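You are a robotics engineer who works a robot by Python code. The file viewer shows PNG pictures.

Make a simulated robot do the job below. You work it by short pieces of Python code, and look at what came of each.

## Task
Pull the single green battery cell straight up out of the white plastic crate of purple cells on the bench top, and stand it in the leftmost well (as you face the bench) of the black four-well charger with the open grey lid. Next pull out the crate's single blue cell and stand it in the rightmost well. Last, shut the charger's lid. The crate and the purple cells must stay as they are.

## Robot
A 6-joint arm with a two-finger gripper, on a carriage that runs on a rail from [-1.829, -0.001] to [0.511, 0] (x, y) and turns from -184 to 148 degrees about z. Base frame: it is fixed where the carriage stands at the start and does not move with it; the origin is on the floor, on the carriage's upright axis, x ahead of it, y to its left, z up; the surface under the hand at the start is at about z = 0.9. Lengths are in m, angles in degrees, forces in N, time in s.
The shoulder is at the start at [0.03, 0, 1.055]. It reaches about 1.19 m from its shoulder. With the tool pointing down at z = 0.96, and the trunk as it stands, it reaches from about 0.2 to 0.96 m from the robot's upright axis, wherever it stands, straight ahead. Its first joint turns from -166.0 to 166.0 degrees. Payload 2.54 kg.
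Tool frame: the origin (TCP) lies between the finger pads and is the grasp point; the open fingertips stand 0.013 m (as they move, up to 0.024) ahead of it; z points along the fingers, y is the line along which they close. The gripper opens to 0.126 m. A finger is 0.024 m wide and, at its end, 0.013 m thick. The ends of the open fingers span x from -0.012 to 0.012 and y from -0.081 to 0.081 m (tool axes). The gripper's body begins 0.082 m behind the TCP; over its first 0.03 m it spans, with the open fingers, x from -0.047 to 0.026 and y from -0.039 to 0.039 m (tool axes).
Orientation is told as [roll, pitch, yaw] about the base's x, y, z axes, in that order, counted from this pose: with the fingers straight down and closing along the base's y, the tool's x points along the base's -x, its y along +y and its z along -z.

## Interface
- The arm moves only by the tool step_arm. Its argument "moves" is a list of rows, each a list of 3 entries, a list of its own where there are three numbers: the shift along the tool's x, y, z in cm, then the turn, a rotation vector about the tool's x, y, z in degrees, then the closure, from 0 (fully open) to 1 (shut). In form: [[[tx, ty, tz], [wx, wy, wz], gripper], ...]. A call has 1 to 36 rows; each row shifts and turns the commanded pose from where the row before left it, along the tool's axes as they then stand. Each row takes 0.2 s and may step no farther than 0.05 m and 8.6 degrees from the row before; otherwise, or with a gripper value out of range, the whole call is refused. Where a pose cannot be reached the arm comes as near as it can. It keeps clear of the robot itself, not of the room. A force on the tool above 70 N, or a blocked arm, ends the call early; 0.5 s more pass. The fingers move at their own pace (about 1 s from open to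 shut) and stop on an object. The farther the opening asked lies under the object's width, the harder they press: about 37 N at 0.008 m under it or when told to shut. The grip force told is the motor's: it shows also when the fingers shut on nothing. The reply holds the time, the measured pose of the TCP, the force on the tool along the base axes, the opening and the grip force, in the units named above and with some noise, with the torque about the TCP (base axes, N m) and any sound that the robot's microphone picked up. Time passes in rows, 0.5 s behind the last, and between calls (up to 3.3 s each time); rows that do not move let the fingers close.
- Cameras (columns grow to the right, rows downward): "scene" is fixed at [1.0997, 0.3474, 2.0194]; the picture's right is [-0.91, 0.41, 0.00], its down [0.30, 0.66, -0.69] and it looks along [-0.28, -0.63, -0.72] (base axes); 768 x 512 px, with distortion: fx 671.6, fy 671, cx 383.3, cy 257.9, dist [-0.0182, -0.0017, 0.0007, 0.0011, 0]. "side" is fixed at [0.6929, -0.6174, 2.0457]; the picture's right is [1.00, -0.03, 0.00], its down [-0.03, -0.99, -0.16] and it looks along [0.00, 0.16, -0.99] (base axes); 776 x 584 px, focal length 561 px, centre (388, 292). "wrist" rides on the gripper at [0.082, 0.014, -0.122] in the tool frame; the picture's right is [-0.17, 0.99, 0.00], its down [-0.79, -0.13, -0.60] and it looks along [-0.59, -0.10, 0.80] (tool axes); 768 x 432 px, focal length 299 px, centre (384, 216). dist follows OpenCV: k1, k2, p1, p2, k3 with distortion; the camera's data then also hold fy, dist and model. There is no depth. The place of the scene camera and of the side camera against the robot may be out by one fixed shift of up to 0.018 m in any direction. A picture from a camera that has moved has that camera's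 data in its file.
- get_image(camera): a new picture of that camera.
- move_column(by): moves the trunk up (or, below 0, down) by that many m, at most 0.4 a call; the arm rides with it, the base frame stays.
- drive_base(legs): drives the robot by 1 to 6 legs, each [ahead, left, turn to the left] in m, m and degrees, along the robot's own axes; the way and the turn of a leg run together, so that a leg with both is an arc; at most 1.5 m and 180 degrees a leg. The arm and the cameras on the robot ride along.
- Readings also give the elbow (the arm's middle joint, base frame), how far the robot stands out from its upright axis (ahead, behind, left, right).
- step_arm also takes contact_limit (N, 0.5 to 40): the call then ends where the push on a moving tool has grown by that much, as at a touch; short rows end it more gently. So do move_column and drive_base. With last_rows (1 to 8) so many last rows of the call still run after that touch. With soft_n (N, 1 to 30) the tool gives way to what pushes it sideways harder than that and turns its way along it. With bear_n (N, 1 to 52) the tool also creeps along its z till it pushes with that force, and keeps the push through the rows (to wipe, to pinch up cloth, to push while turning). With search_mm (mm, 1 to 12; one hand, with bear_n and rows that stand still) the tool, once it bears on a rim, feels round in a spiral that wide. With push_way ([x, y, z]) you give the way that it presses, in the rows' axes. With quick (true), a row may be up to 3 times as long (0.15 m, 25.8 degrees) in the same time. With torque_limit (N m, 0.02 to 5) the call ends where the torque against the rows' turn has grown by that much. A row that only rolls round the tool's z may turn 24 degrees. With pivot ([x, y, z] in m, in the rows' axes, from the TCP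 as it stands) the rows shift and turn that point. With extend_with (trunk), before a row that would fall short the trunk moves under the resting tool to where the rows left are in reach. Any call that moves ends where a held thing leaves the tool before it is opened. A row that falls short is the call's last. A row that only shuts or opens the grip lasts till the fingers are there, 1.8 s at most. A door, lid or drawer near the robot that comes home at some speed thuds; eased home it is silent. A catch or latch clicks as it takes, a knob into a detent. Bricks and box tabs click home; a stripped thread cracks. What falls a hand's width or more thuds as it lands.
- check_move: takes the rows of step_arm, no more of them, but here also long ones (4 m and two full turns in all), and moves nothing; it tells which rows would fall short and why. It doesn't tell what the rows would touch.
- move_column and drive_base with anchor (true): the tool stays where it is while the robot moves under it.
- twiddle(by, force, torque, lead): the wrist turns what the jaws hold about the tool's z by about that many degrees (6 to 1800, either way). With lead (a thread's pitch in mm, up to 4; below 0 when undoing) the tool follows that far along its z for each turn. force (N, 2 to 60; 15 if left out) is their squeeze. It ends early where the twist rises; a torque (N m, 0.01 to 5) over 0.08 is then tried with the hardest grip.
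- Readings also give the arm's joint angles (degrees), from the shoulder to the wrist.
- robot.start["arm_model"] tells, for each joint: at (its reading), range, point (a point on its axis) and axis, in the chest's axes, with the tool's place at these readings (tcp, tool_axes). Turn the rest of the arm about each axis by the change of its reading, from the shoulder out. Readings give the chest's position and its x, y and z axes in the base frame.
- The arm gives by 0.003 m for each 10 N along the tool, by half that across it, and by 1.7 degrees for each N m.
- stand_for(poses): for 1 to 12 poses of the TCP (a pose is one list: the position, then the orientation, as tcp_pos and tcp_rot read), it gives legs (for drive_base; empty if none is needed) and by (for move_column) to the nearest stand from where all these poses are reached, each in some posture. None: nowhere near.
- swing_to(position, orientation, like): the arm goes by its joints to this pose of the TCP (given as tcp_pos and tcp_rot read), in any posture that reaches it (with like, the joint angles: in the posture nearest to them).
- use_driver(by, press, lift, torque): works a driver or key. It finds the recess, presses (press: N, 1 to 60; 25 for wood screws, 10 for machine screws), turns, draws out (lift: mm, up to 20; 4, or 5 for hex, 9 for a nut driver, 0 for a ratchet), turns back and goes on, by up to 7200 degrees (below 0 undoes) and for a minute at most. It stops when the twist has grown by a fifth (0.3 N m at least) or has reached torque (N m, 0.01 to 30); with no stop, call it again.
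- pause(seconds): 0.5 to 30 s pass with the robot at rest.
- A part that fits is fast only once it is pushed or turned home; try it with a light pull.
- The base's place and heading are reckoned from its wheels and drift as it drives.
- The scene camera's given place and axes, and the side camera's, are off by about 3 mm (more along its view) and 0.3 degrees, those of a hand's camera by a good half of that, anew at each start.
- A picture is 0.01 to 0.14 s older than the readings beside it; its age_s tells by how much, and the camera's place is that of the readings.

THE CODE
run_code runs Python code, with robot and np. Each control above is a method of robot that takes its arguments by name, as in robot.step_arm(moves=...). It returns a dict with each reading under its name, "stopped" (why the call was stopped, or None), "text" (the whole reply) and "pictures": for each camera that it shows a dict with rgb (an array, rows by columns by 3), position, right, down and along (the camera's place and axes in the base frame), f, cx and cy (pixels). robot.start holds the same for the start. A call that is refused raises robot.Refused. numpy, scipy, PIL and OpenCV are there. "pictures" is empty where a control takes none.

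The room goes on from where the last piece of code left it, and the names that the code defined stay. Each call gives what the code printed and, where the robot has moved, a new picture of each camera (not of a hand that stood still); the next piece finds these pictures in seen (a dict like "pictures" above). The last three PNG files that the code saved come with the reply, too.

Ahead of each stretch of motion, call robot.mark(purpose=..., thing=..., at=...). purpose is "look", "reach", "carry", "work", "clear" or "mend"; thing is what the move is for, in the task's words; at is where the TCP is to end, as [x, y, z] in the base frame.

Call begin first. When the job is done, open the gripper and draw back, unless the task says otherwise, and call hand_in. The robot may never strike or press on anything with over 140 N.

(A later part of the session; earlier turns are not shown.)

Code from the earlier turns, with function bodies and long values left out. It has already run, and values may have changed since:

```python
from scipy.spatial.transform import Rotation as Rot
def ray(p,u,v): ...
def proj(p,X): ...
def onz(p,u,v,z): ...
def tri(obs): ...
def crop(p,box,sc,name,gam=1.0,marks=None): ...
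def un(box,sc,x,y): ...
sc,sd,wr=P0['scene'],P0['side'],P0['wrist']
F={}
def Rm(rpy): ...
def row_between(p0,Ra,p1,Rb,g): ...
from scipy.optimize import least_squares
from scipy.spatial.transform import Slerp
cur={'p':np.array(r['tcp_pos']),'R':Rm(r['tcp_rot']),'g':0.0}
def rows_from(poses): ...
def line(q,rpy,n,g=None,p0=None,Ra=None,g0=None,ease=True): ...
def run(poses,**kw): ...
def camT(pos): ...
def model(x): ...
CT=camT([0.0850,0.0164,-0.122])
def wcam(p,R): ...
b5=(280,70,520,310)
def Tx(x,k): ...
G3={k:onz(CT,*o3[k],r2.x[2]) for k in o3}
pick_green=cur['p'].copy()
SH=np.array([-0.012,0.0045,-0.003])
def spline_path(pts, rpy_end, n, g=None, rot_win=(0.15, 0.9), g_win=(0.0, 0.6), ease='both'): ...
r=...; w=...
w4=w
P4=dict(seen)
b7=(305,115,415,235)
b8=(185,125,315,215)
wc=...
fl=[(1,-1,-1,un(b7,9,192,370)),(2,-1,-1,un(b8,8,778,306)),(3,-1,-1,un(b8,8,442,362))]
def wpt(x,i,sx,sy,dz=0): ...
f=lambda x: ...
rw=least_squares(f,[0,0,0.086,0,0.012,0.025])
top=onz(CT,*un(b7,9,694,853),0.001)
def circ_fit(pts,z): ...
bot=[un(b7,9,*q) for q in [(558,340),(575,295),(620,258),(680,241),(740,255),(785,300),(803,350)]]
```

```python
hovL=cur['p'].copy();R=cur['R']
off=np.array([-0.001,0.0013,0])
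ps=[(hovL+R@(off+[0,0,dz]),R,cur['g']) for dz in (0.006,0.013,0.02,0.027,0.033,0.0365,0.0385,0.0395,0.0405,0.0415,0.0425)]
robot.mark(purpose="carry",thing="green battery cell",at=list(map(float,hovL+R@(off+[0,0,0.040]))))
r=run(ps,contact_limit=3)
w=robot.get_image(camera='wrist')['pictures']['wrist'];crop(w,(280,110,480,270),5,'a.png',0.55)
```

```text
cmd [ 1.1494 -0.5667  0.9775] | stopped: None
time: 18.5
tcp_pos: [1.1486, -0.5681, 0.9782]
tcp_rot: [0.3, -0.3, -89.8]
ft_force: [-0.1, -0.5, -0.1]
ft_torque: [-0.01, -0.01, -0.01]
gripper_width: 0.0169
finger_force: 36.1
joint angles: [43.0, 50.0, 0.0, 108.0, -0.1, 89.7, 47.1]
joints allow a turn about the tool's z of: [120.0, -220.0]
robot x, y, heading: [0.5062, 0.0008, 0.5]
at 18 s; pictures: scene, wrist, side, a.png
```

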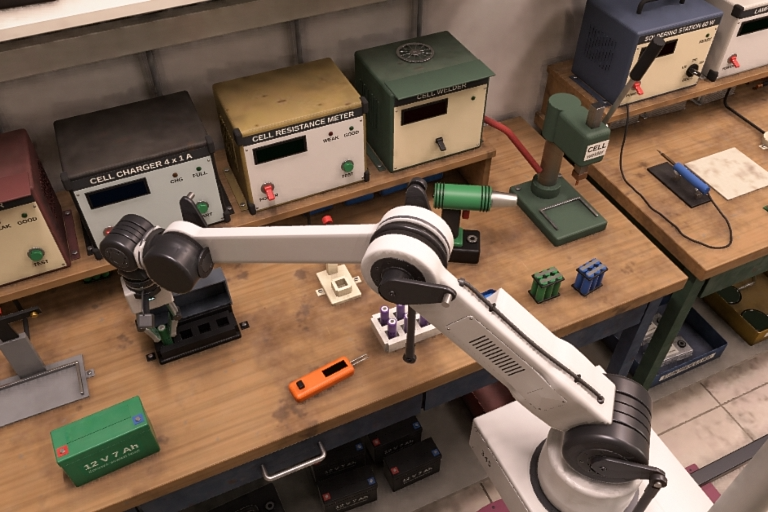

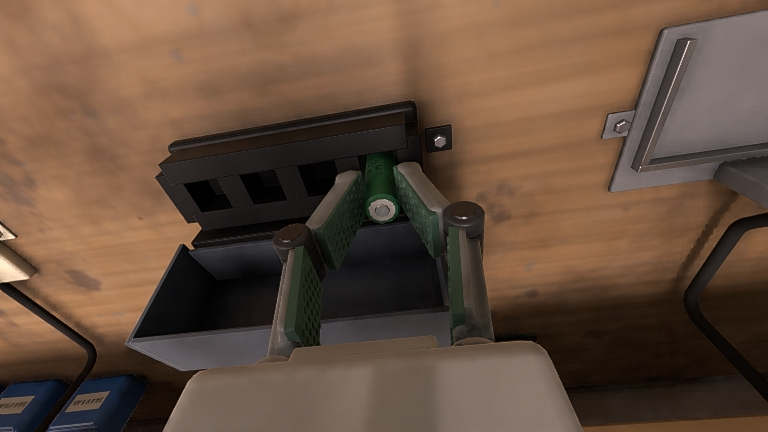

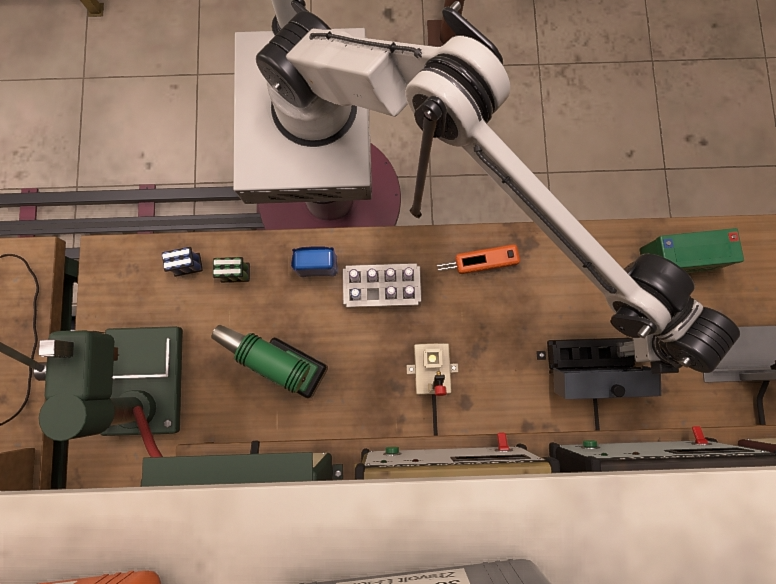

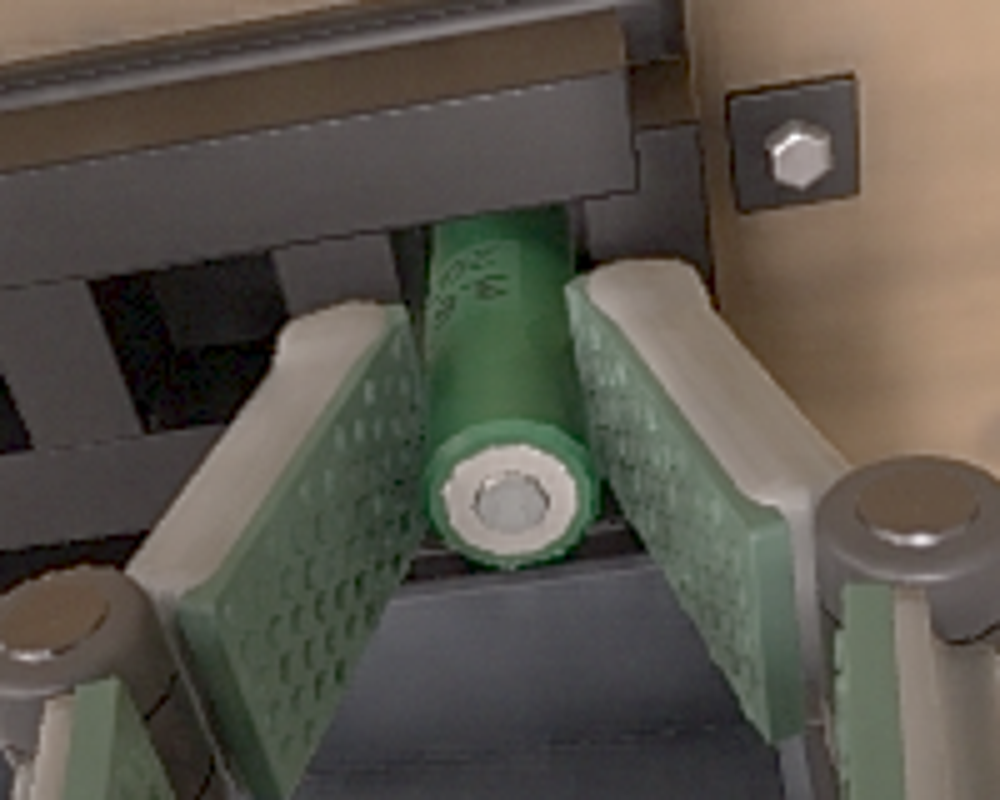

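```python
w5=w
p=cur['p'].copy()
robot.mark(purpose="carry",thing="green battery cell",at=list(map(float,p-[0,0,0.003])))
r=run([(p-[0,0,0.001*i],R,cur['g']) for i in range(1,7)],contact_limit=2.5)
w=robot.get_image(camera='wrist')['pictures']['wrist'];crop(w,(280,110,480,270),5,'a.png',0.55)
crop(w,(150,130,350,270),5,'b.png',0.5)
```

```text
cmd [ 1.1494 -0.5683  0.9782] | stopped: stopped in row 3: the force on the tool changed by as much as was asked; the commanded pose now lies on the row's line, as far along as the tool got
time: 19.5
tcp_pos: [1.1494, -0.5683, 0.9782]
tcp_rot: [0.3, -0.3, -89.8]
ft_force: [0.1, -0.5, 1.6]
ft_torque: [-0.01, 0.0, 0.0]
gripper_width: 0.0169
finger_force: 36.6
joint angles: [43.0, 50.0, 0.0, 108.0, 0.0, 89.7, 47.1]
joints allow a turn about the tool's z of: [120.0, -220.0]
robot x, y, heading: [0.5062, 0.0008, 0.5]
stopped in row 3: the force on the tool changed by as much as was asked; the commanded pose now lies on the row's line, as far along as the tool got
at 20 s; pictures: scene, wrist, side, a.png, b.png
```

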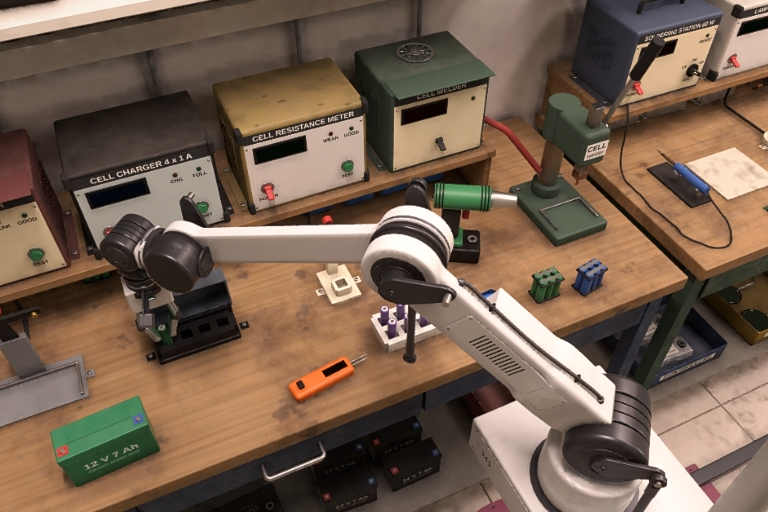

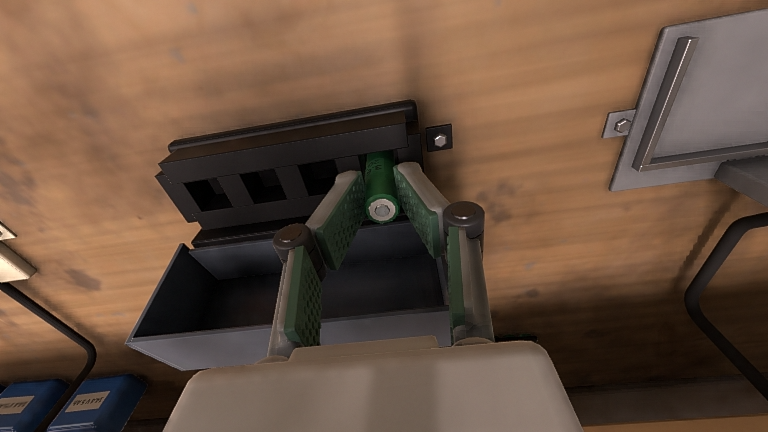

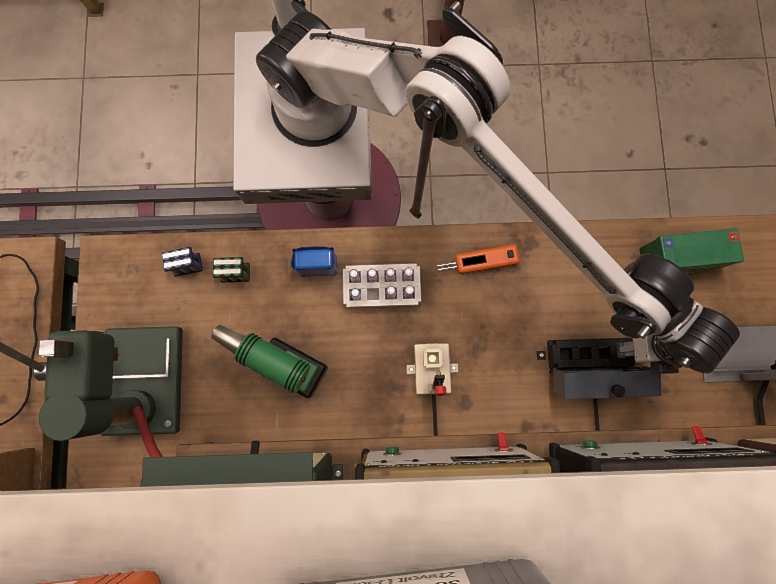

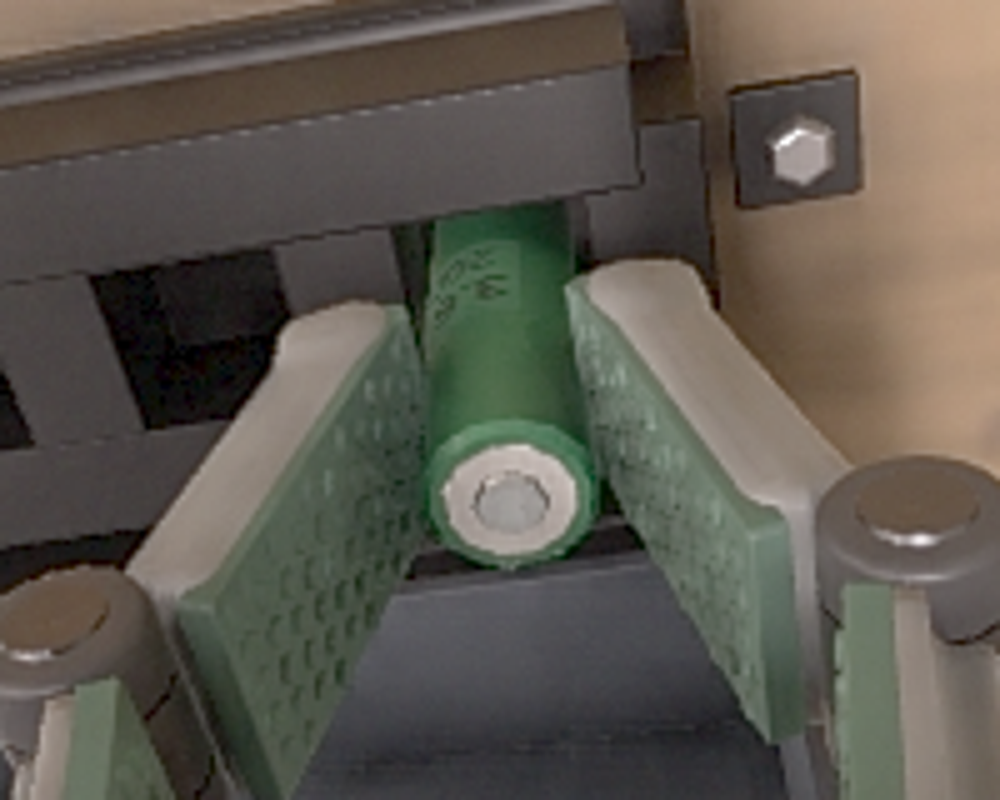

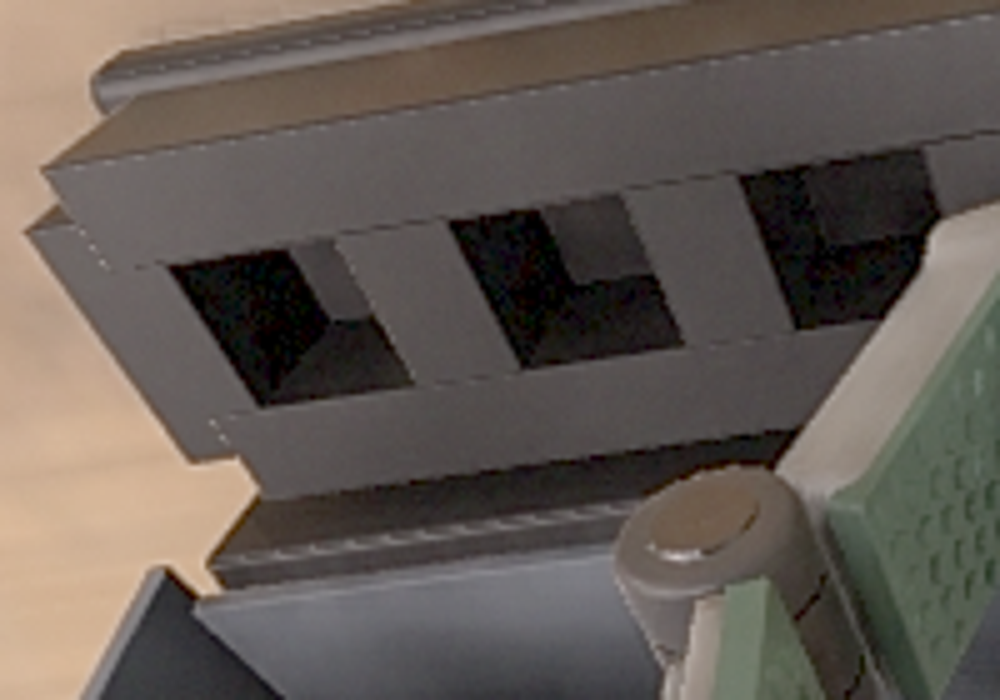

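```python
cur['p']=np.array([1.1494,-0.5667,0.9770]);cur['R']=R
seatL=cur['p'].copy()
robot.mark(purpose="clear",thing="green battery cell",at=list(map(float,seatL+[0,0,0.035])))
ps=[(seatL,R,0.73)]+[(seatL+[0,0,dz],R,0.73) for dz in (0.006,0.019,0.035)]
r=run(ps)
w6=robot.get_image(camera='wrist')['pictures']['wrist'];crop(w6,(280,90,480,250),5,'b.png',0.55)
blue=pick_green+Rm([0,0,-40.5])@np.array([G3['blue'][0],G3['blue'][1],0]);print(blue)
hovB=np.array([blue[0],blue[1],1.02])
robot.mark(purpose="reach",thing="blue cell",at=list(map(float,hovB)))
p=cur['p']
ps=spline_path([[p[0]-0.01,p[1]+0.008,1.05],[hovB[0]+0.02,hovB[1],1.055],hovB],None,19,ease='out')
r=run(ps)
w=robot.get_image(camera='wrist')['pictures']['wrist'];b9=(290,30,590,250);crop(w,b9,4,'a.png',0.8)
```

```text
cmd [ 1.1494 -0.5667  1.012 ] | stopped: None
time: 21.2
tcp_pos: [1.1473, -0.5675, 1.0136]
tcp_rot: [0.3, -0.3, -89.8]
ft_force: [0.6, 0.1, 0.8]
ft_torque: [-0.01, 0.02, -0.02]
gripper_width: 0.0324
finger_force: 0.0
joint angles: [43.1, 48.3, 0.0, 104.5, -0.1, 89.7, 47.1]
joints allow a turn about the tool's z of: [120.0, -220.0]
robot x, y, heading: [0.5062, 0.0008, 0.5]
[ 0.6231 -0.4377  0.97  ]
max step 3.8100593482574885 6.36110936292703e-15
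cmd [ 0.6231 -0.4377  1.02  ] | stopped: None
time: 25.4
tcp_pos: [0.6232, -0.4386, 1.0207]
tcp_rot: [0.4, -0.3, -89.8]
ft_force: [-0.2, -0.5, 0.1]
ft_torque: [0.0, 0.01, 0.0]
gripper_width: 0.0328
finger_force: 0.1
joint angles: [79.0, 1.7, 0.0, 126.3, 0.2, 89.7, 11.1]
joints allow a turn about the tool's z of: [160.0, -180.0]
robot x, y, heading: [0.5062, 0.0008, 0.5]
at 25 s; pictures: scene, wrist, side, b.png, a.png
```

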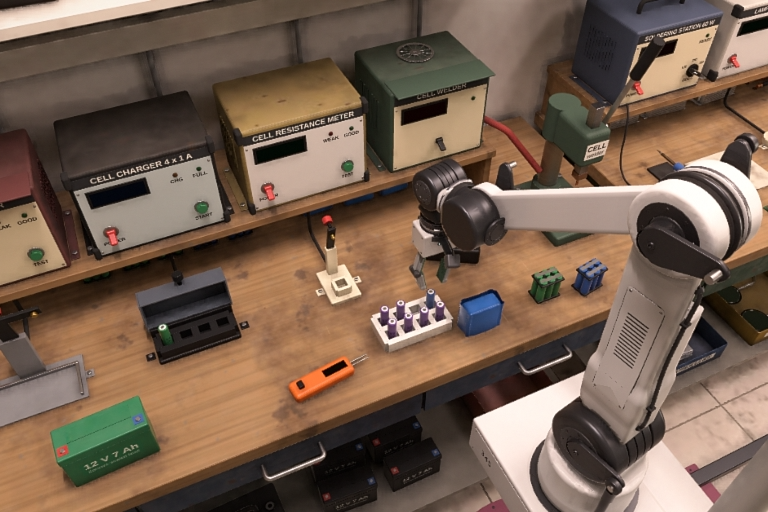

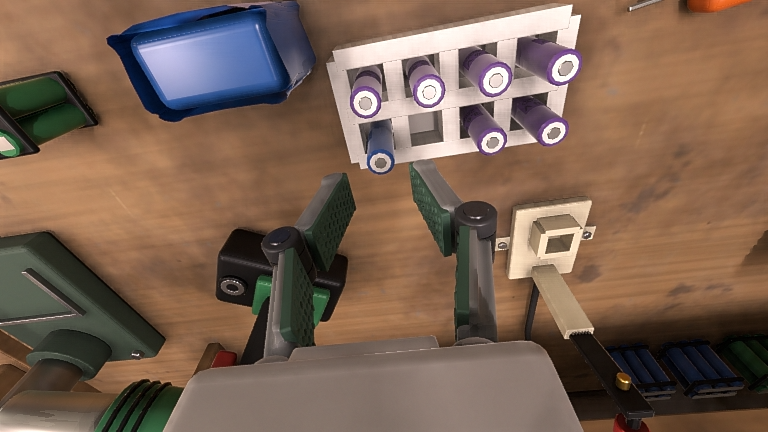

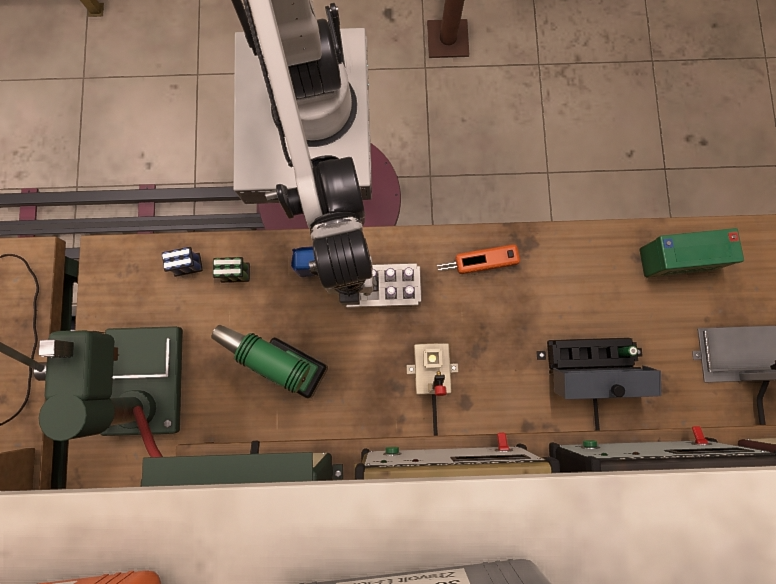

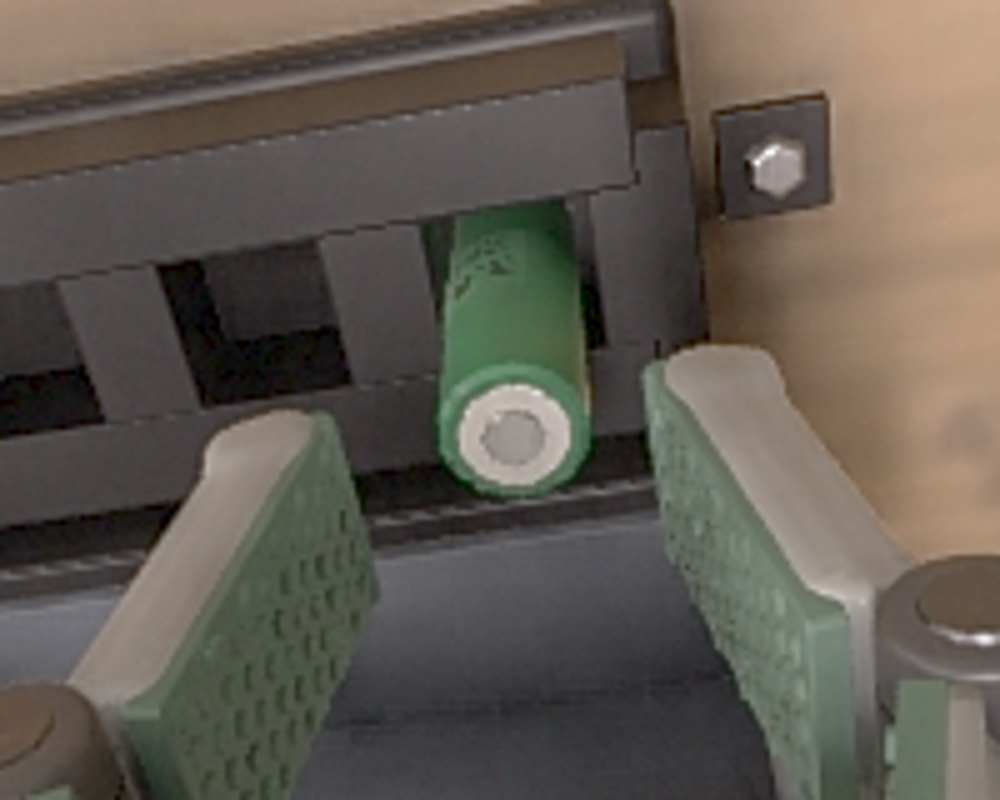

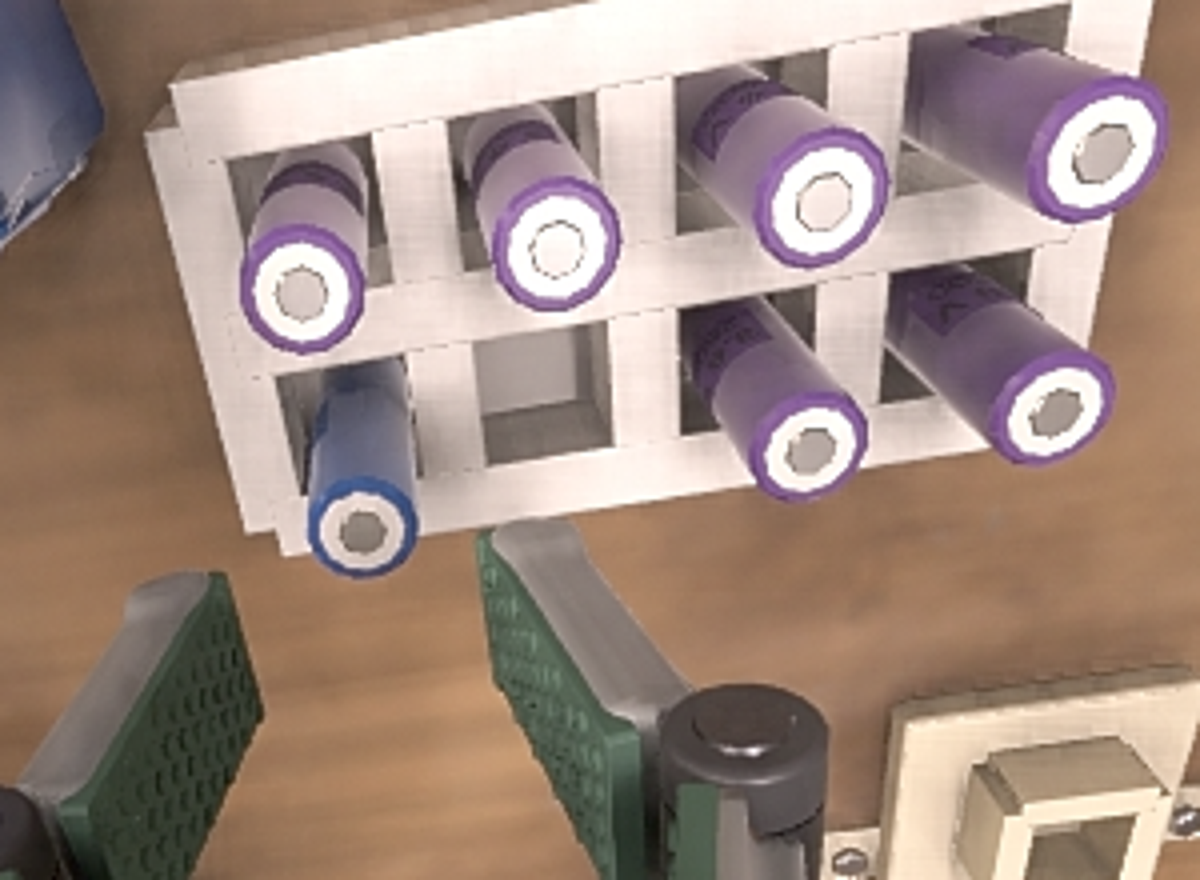

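```python
w7=w
o7={k:un(b9,4,*v) for k,v in {'blue':(362,529),'p_f1':(302,291),'p_f2':(557,246),'p_f3':(823,199),'p_f4':(1099,151),'p_b3':(810,448),'p_b4':(1053,410)}.items()}
def Tx(x,k):
    d=F[k]-F['blue'];d[2]=0
    return x[:3]+Rm([0,0,x[3]]).T@d
r2=least_squares(lambda x:np.concatenate([proj(CT,Tx(x,k))[0]-o7[k] for k in o7]),[0,0,0.05,-90]);print(r2.x,np.round(r2.fun,1))
B=onz(CT,*o7['blue'],r2.x[2]);print(B)
assert np.linalg.norm(B[:2])<0.005
R=cur['R'];off=np.array([B[0],B[1]-0.0003,0]);p=cur['p'].copy()
tgt=p+R@(off+[0,0,0.05])
robot.mark(purpose="reach",thing="blue cell",at=list(map(float,tgt)))
r=run([(p+R@(off*k+[0,0,dz]),R,0.73) for k,dz in ((0.5,0.005),(1,0.016),(1,0.029),(1,0.040),(1,0.047),(1,0.05))])
w=robot.get_image(camera='wrist')['pictures']['wrist'];crop(w,b5,4,'a.png',0.8)
```

```text
[  0.0007  -0.0004   0.0514 -89.7626] [ 0.3 -0.2 -0.3 -0.1  0.  -0.1 -0.3 -0.  -0.4  0.3  0.2  0.   0.6  0. ]
[ 0.0006 -0.0006  0.0514]
cmd [ 0.6222 -0.4371  0.97  ] | stopped: None
time: 27.0
tcp_pos: [0.6198, -0.4396, 0.9699]
tcp_rot: [0.3, -0.3, -89.8]
ft_force: [-1.0, -0.3, -1.6]
ft_torque: [-0.01, 0.0, -0.06]
gripper_width: 0.0323
finger_force: 0.0
joint angles: [79.3, 7.1, 0.0, 135.2, 0.1, 89.7, 10.8]
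joints allow a turn about the tool's z of: [160.0, -180.0]
robot x, y, heading: [0.5062, 0.0008, 0.5]
at 27 s; pictures: scene, wrist, side, a.png
```

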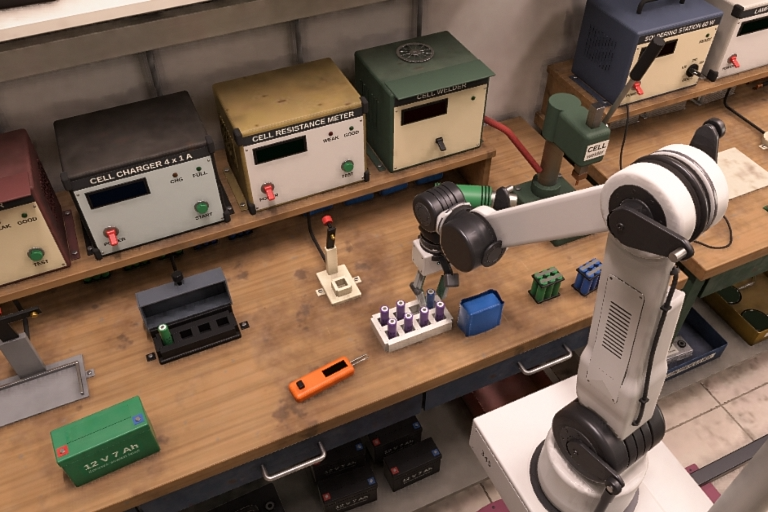

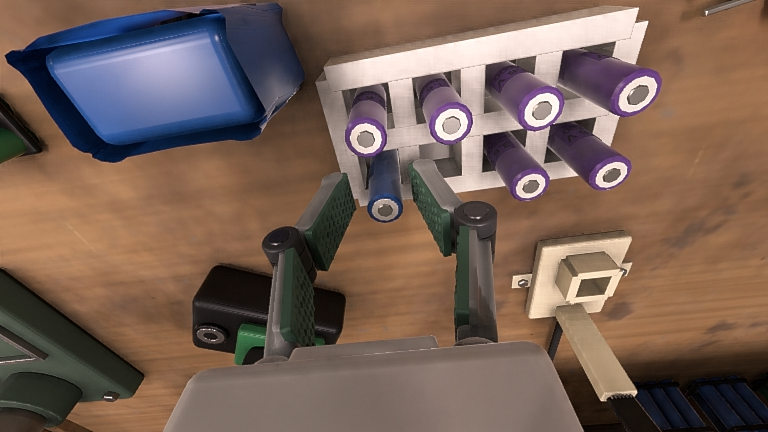

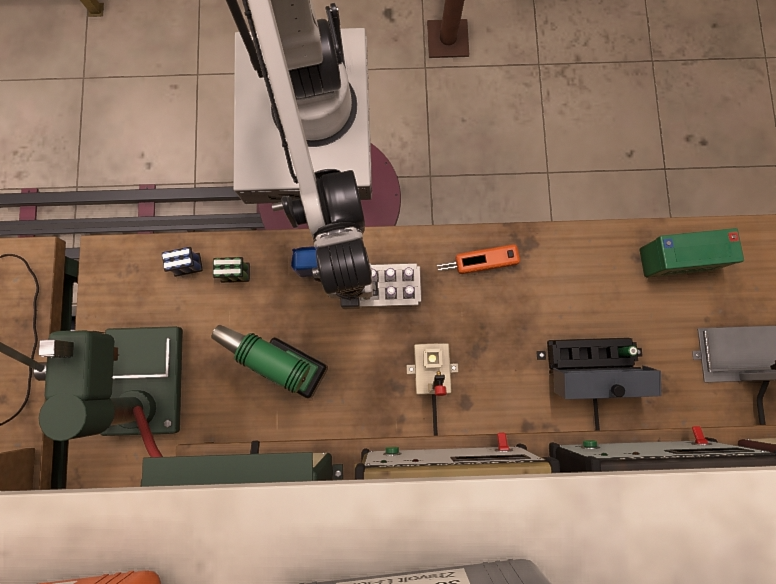

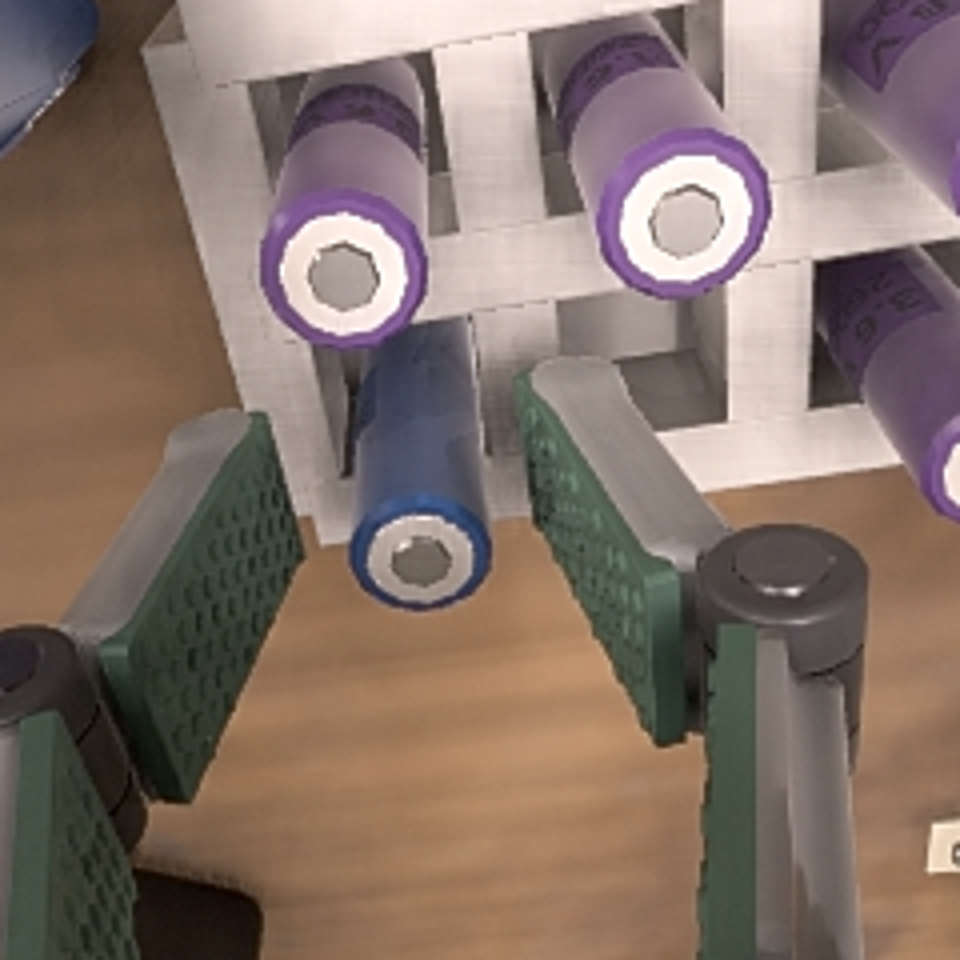

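```python
B=onz(CT,*un(b5,4,421,557),0.0012);print(B)
p=cur['p']+R@np.array([0,0.0015,0])
robot.mark(purpose="reach",thing="blue cell",at=list(map(float,p)))
r=run([(p,R,0.79),(p,R,0.94)])
assert 0.014<r['gripper_width']<0.02 and r['finger_force']>20
robot.mark(purpose="work",thing="blue cell",at=list(map(float,cur['p']+[0,0,0.036])))
r=run(line(cur['p']+[0,0,0.036],None,4,ease=False),contact_limit=3.5)
if r['stopped'] is None and r['gripper_width']>0.014:
    hovR=np.array([seatL[0]-0.114-0.0008,seatL[1]+0.0003,1.015])
    robot.mark(purpose="carry",thing="blue cell",at=list(map(float,hovR)))
    p=cur['p']
    ps=spline_path([[p[0],p[1],1.08],[hovR[0]-0.02,hovR[1]+0.012,1.065],hovR],None,18,ease='out')
    print(np.array([q[0] for q in ps[:6]]))
    r=run(ps)
    w=robot.get_image(camera='wrist')['pictures']['wrist'];b10=(335,105,445,235);crop(w,b10,8,'a.png',0.5)
    b11=(420,85,580,175);crop(w,b11,7,'b.png',0.5)
```

```text
[-0.001   0.0021  0.0012]
cmd [ 0.6237 -0.4371  0.97  ] | stopped: None
time: 27.9
tcp_pos: [0.6222, -0.4386, 0.9704]
tcp_rot: [0.2, -0.3, -89.8]
ft_force: [-0.8, -0.6, -0.8]
ft_torque: [0.03, 0.03, -0.05]
gripper_width: 0.0168
finger_force: 37.0
joint angles: [79.0, 7.1, 0.0, 135.2, 0.1, 89.7, 11.1]
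joints allow a turn about the tool's z of: [160.0, -180.0]
robot x, y, heading: [0.5062, 0.0008, 0.5]
cmd [ 0.6237 -0.4371  1.006 ] | stopped: None
time: 29.9
tcp_pos: [0.6222, -0.4393, 1.0055]
tcp_rot: [0.3, -0.3, -89.8]
ft_force: [0.3, 0.7, -0.4]
ft_torque: [-0.01, 0.01, 0.01]
gripper_width: 0.0168
finger_force: 36.7
joint angles: [79.1, 3.3, 0.0, 129.0, 0.2, 89.7, 11.0]
joints allow a turn about the tool's z of: [160.0, -180.0]
robot x, y, heading: [0.5062, 0.0008, 0.5]
max step 3.5650245955633553 6.36110936292703e-15
[[ 0.6237 -0.4371  1.0189]
 [ 0.6241 -0.4372  1.0397]
 [ 0.633  -0.4399  1.0662]
 [ 0.6649 -0.4495  1.0763]
 [ 0.6991 -0.4597  1.0768]
 [ 0.7332 -0.47    1.0758]]
cmd [ 1.0346 -0.5664  1.015 ] | stopped: None
time: 33.9
tcp_pos: [1.0312, -0.5682, 1.0162]
tcp_rot: [0.3, -0.3, -89.8]
ft_force: [1.0, 0.2, -0.6]
ft_torque: [0.0, 0.0, -0.02]
gripper_width: 0.0168
finger_force: 36.6
joint angles: [49.1, 37.6, 0.0, 112.5, 0.0, 89.7, 41.1]
joints allow a turn about the tool's z of: [130.0, -210.0]
robot x, y, heading: [0.5062, 0.0008, 0.5]
at 34 s; pictures: scene, wrist, side, a.png, b.png
```

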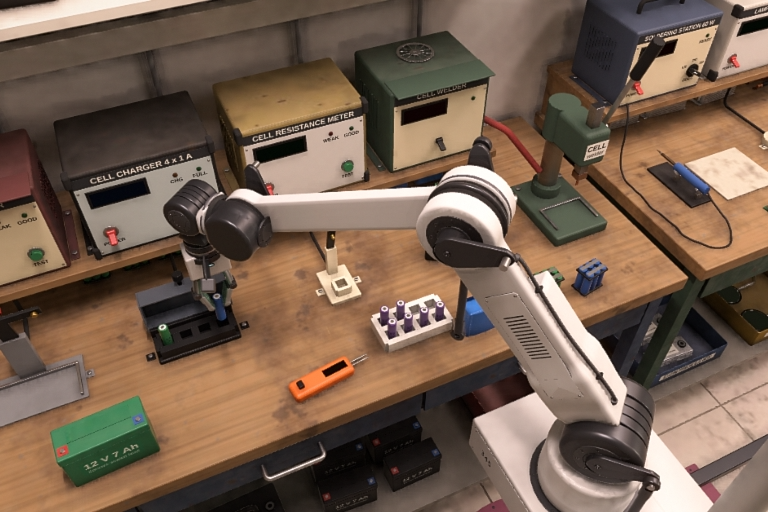

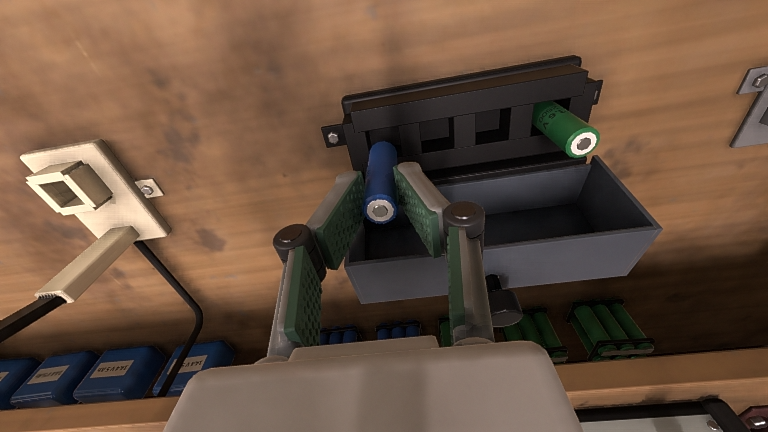

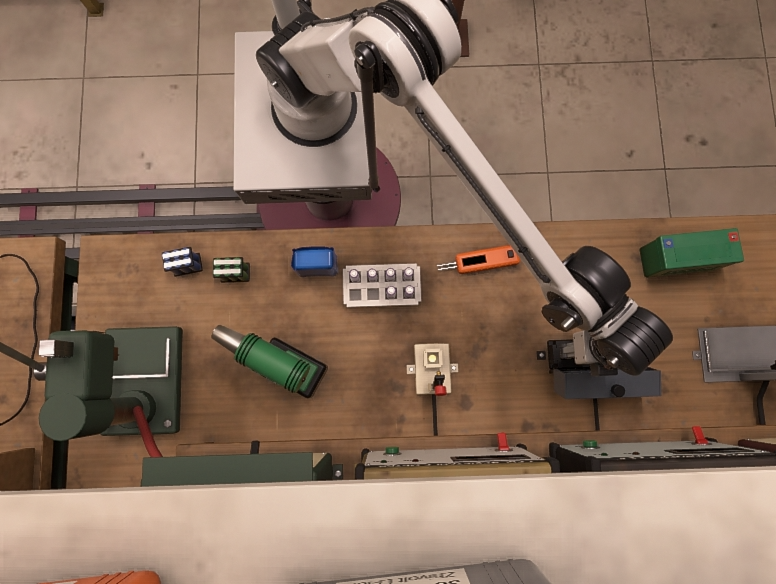

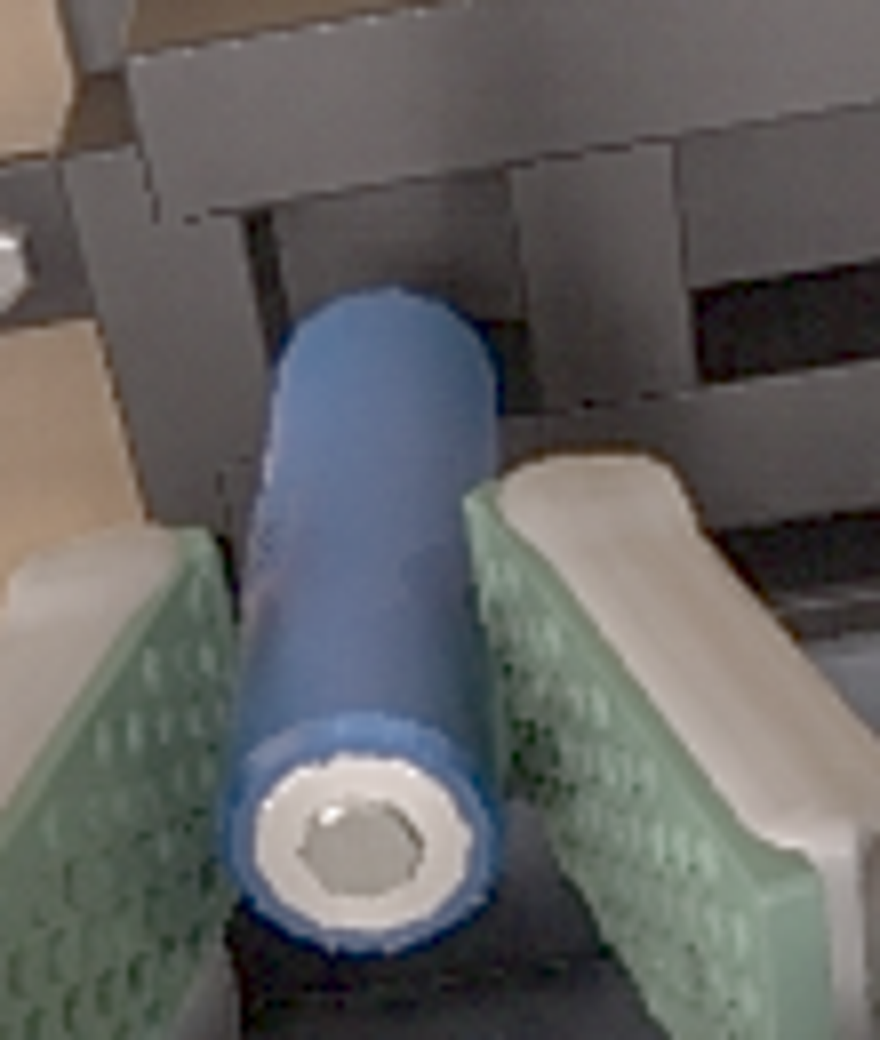

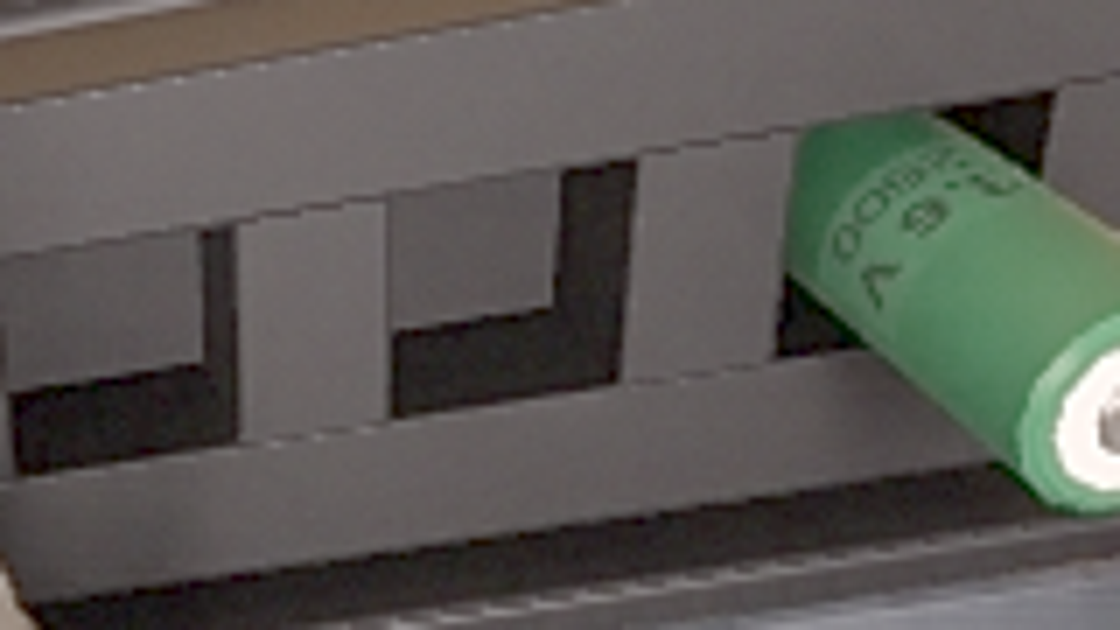

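```python
w8=w;P8=dict(seen)
wc=[(3,1,-1,un(b10,8,241,213)),(3,1,1,un(b10,8,512,168)),(3,-1,1,un(b10,8,544,410)),(2,1,-1,un(b10,8,673,142)),(2,-1,-1,un(b10,8,698,388)),
(2,1,1,un(b11,7,237,222)),(2,-1,1,un(b11,7,240,444)),(1,1,-1,un(b11,7,387,196)),(1,-1,-1,un(b11,7,390,420)),(1,1,1,un(b11,7,639,155)),(1,-1,1,un(b11,7,620,383)),
(0,1,1,un(b11,7,1057,88)),(0,-1,-1,un(b11,7,774,360))]
fl=[(2,-1,1,un(b11,7,204,362)),(1,-1,1,un(b11,7,553,306))]
f=lambda x:np.concatenate([proj(CT,wpt(x,i,a,b))[0]-uv for i,a,b,uv in wc]+[proj(CT,wpt(x,i,a,b,x[5]))[0]-uv for i,a,b,uv in fl])
rw=least_squares(f,[0,0.114,0.08,0,0.012,0.025]);print(rw.x,np.round(rw.fun,1))
W=wpt(rw.x,3,0,0);print('well',W)
top=onz(CT,*un(b10,8,363,842),0.0012);print('top',top)
bot=[un(b10,8,*q) for q in [(272,380),(290,335),(335,299),(392,286),(450,302),(487,345),(498,390)]]
cb=circ_fit(bot,0.0645);print('bottom',cb)
off=np.array([W[0]-cb[0]*0.7-top[0]*0.3,W[1]-cb[1]*0.7-top[1]*0.3,0]);print(off)
assert np.linalg.norm(off)<0.005
p=cur['p'].copy();D=p[2]-0.9772
robot.mark(purpose="carry",thing="blue cell",at=list(map(float,p+R@(off+[0,0,D]))))
ps=[(p+R@(off+[0,0,dz]),R,cur['g']) for dz in (0.006,0.013,0.02,0.027,D-0.006,D-0.003,D-0.001,D,D+0.001,D+0.002,D+0.003,D+0.004)]
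r=run(ps,contact_limit=2.5)
seatR=p+R@(off+[0,0,D])
w=robot.get_image(camera='wrist')['pictures']['wrist'];crop(w,(280,110,480,270),5,'a.png',0.55)
```

```text
[-0.0003  0.1158  0.0814 -0.1347  0.0116  0.0223] [ 0.2 -0.1 -0.8  0.  -0.3  0.3  0.4 -0.3  0.4 -0.1 -0.2  0.1  0.4 -0.
  0.5  0.1 -0.3  0.2 -0.1  0.   0.   0.3  0.  -0.4 -0.5  0.2  0.2 -0.1
  0.  -0. ]
well [-0.0006  0.0018  0.0814]
top [-0.0012 -0.0004  0.0012]
bottom [-0.0002  0.0009  0.0095]
[-0.      0.0012  0.    ]
cmd [ 1.0339 -0.5669  0.9769] | stopped: stopped in row 11: the force on the tool changed by as much as was asked; the commanded pose now lies on the row's line, as far along as the tool got
time: 36.8
tcp_pos: [1.0339, -0.5669, 0.9769]
tcp_rot: [0.3, -0.2, -89.8]
ft_force: [0.1, 0.4, 0.7]
ft_torque: [0.02, 0.01, 0.02]
gripper_width: 0.0168
finger_force: 36.4
joint angles: [48.9, 39.8, 0.0, 116.6, 0.0, 89.7, 41.2]
joints allow a turn about the tool's z of: [130.0, -210.0]
robot x, y, heading: [0.5062, 0.0008, 0.5]
stopped in row 11: the force on the tool changed by as much as was asked; the commanded pose now lies on the row's line, as far along as the tool got
at 37 s; pictures: scene, wrist, side, a.png
```

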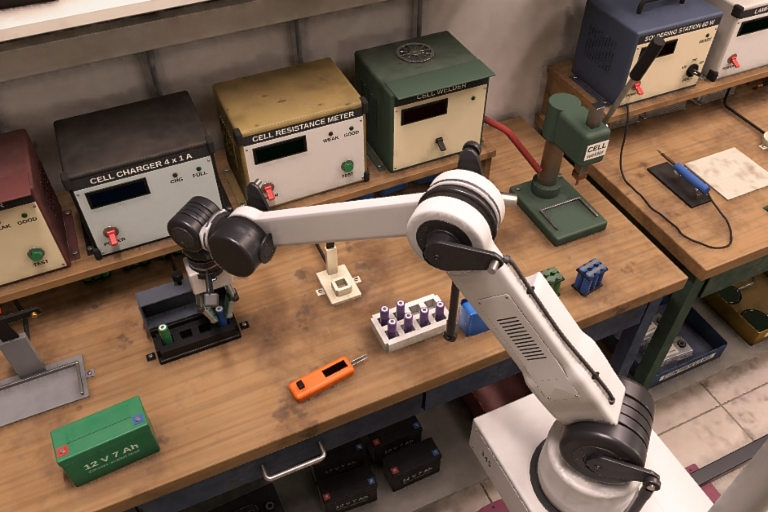

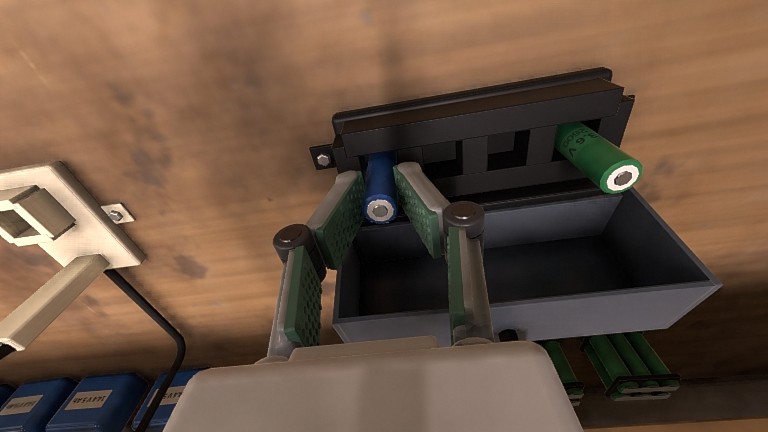

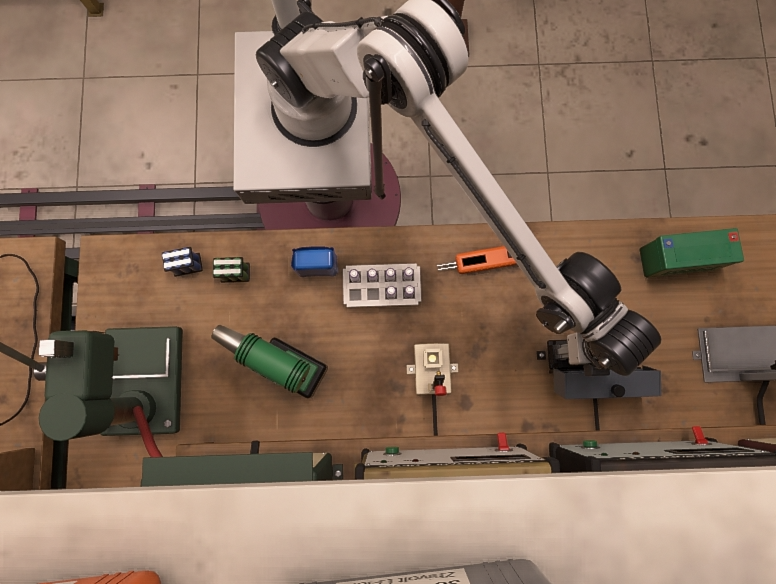

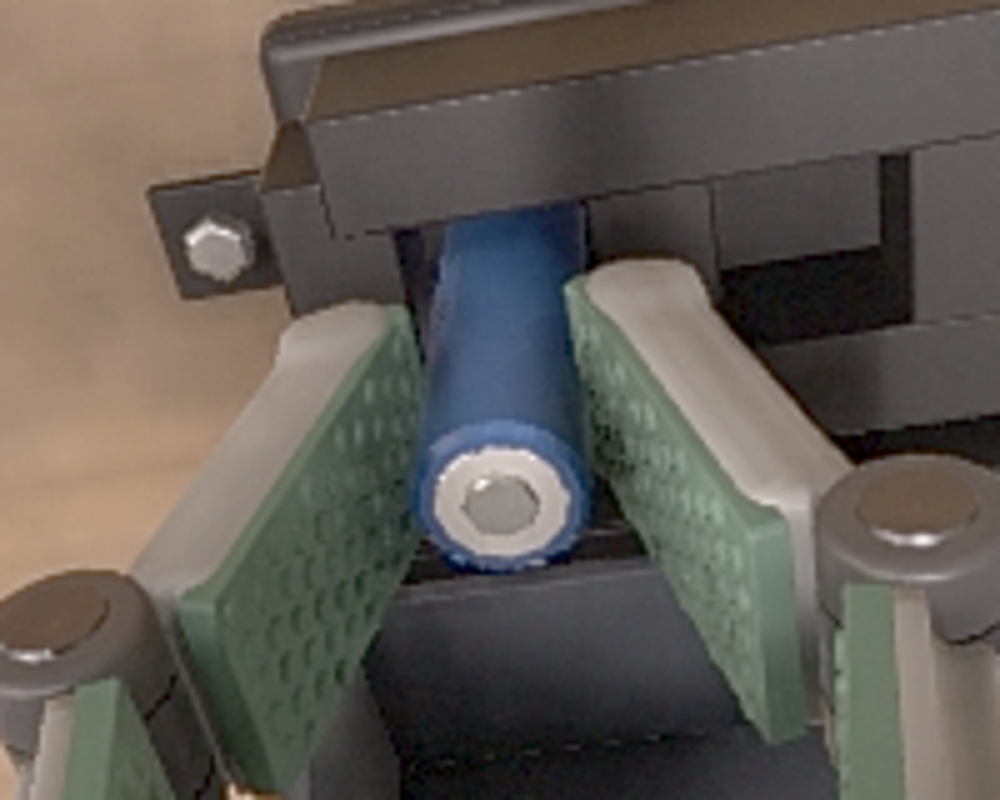

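```python
w9=w;cur['p']=np.array([seatR[0],seatR[1],0.9768]);cur['R']=R;seatR=cur['p'].copy()
bL=(440,130,680,340);crop(w8,bL,5,'a.png',0.45)
bM=(160,170,360,345);crop(w4,bM,6,'b.png',0.45)
bN=(560,50,740,350);crop(w9,bN,4,'c.png',0.45)
```

```text
at 37 s; pictures: a.png, b.png, c.png
```

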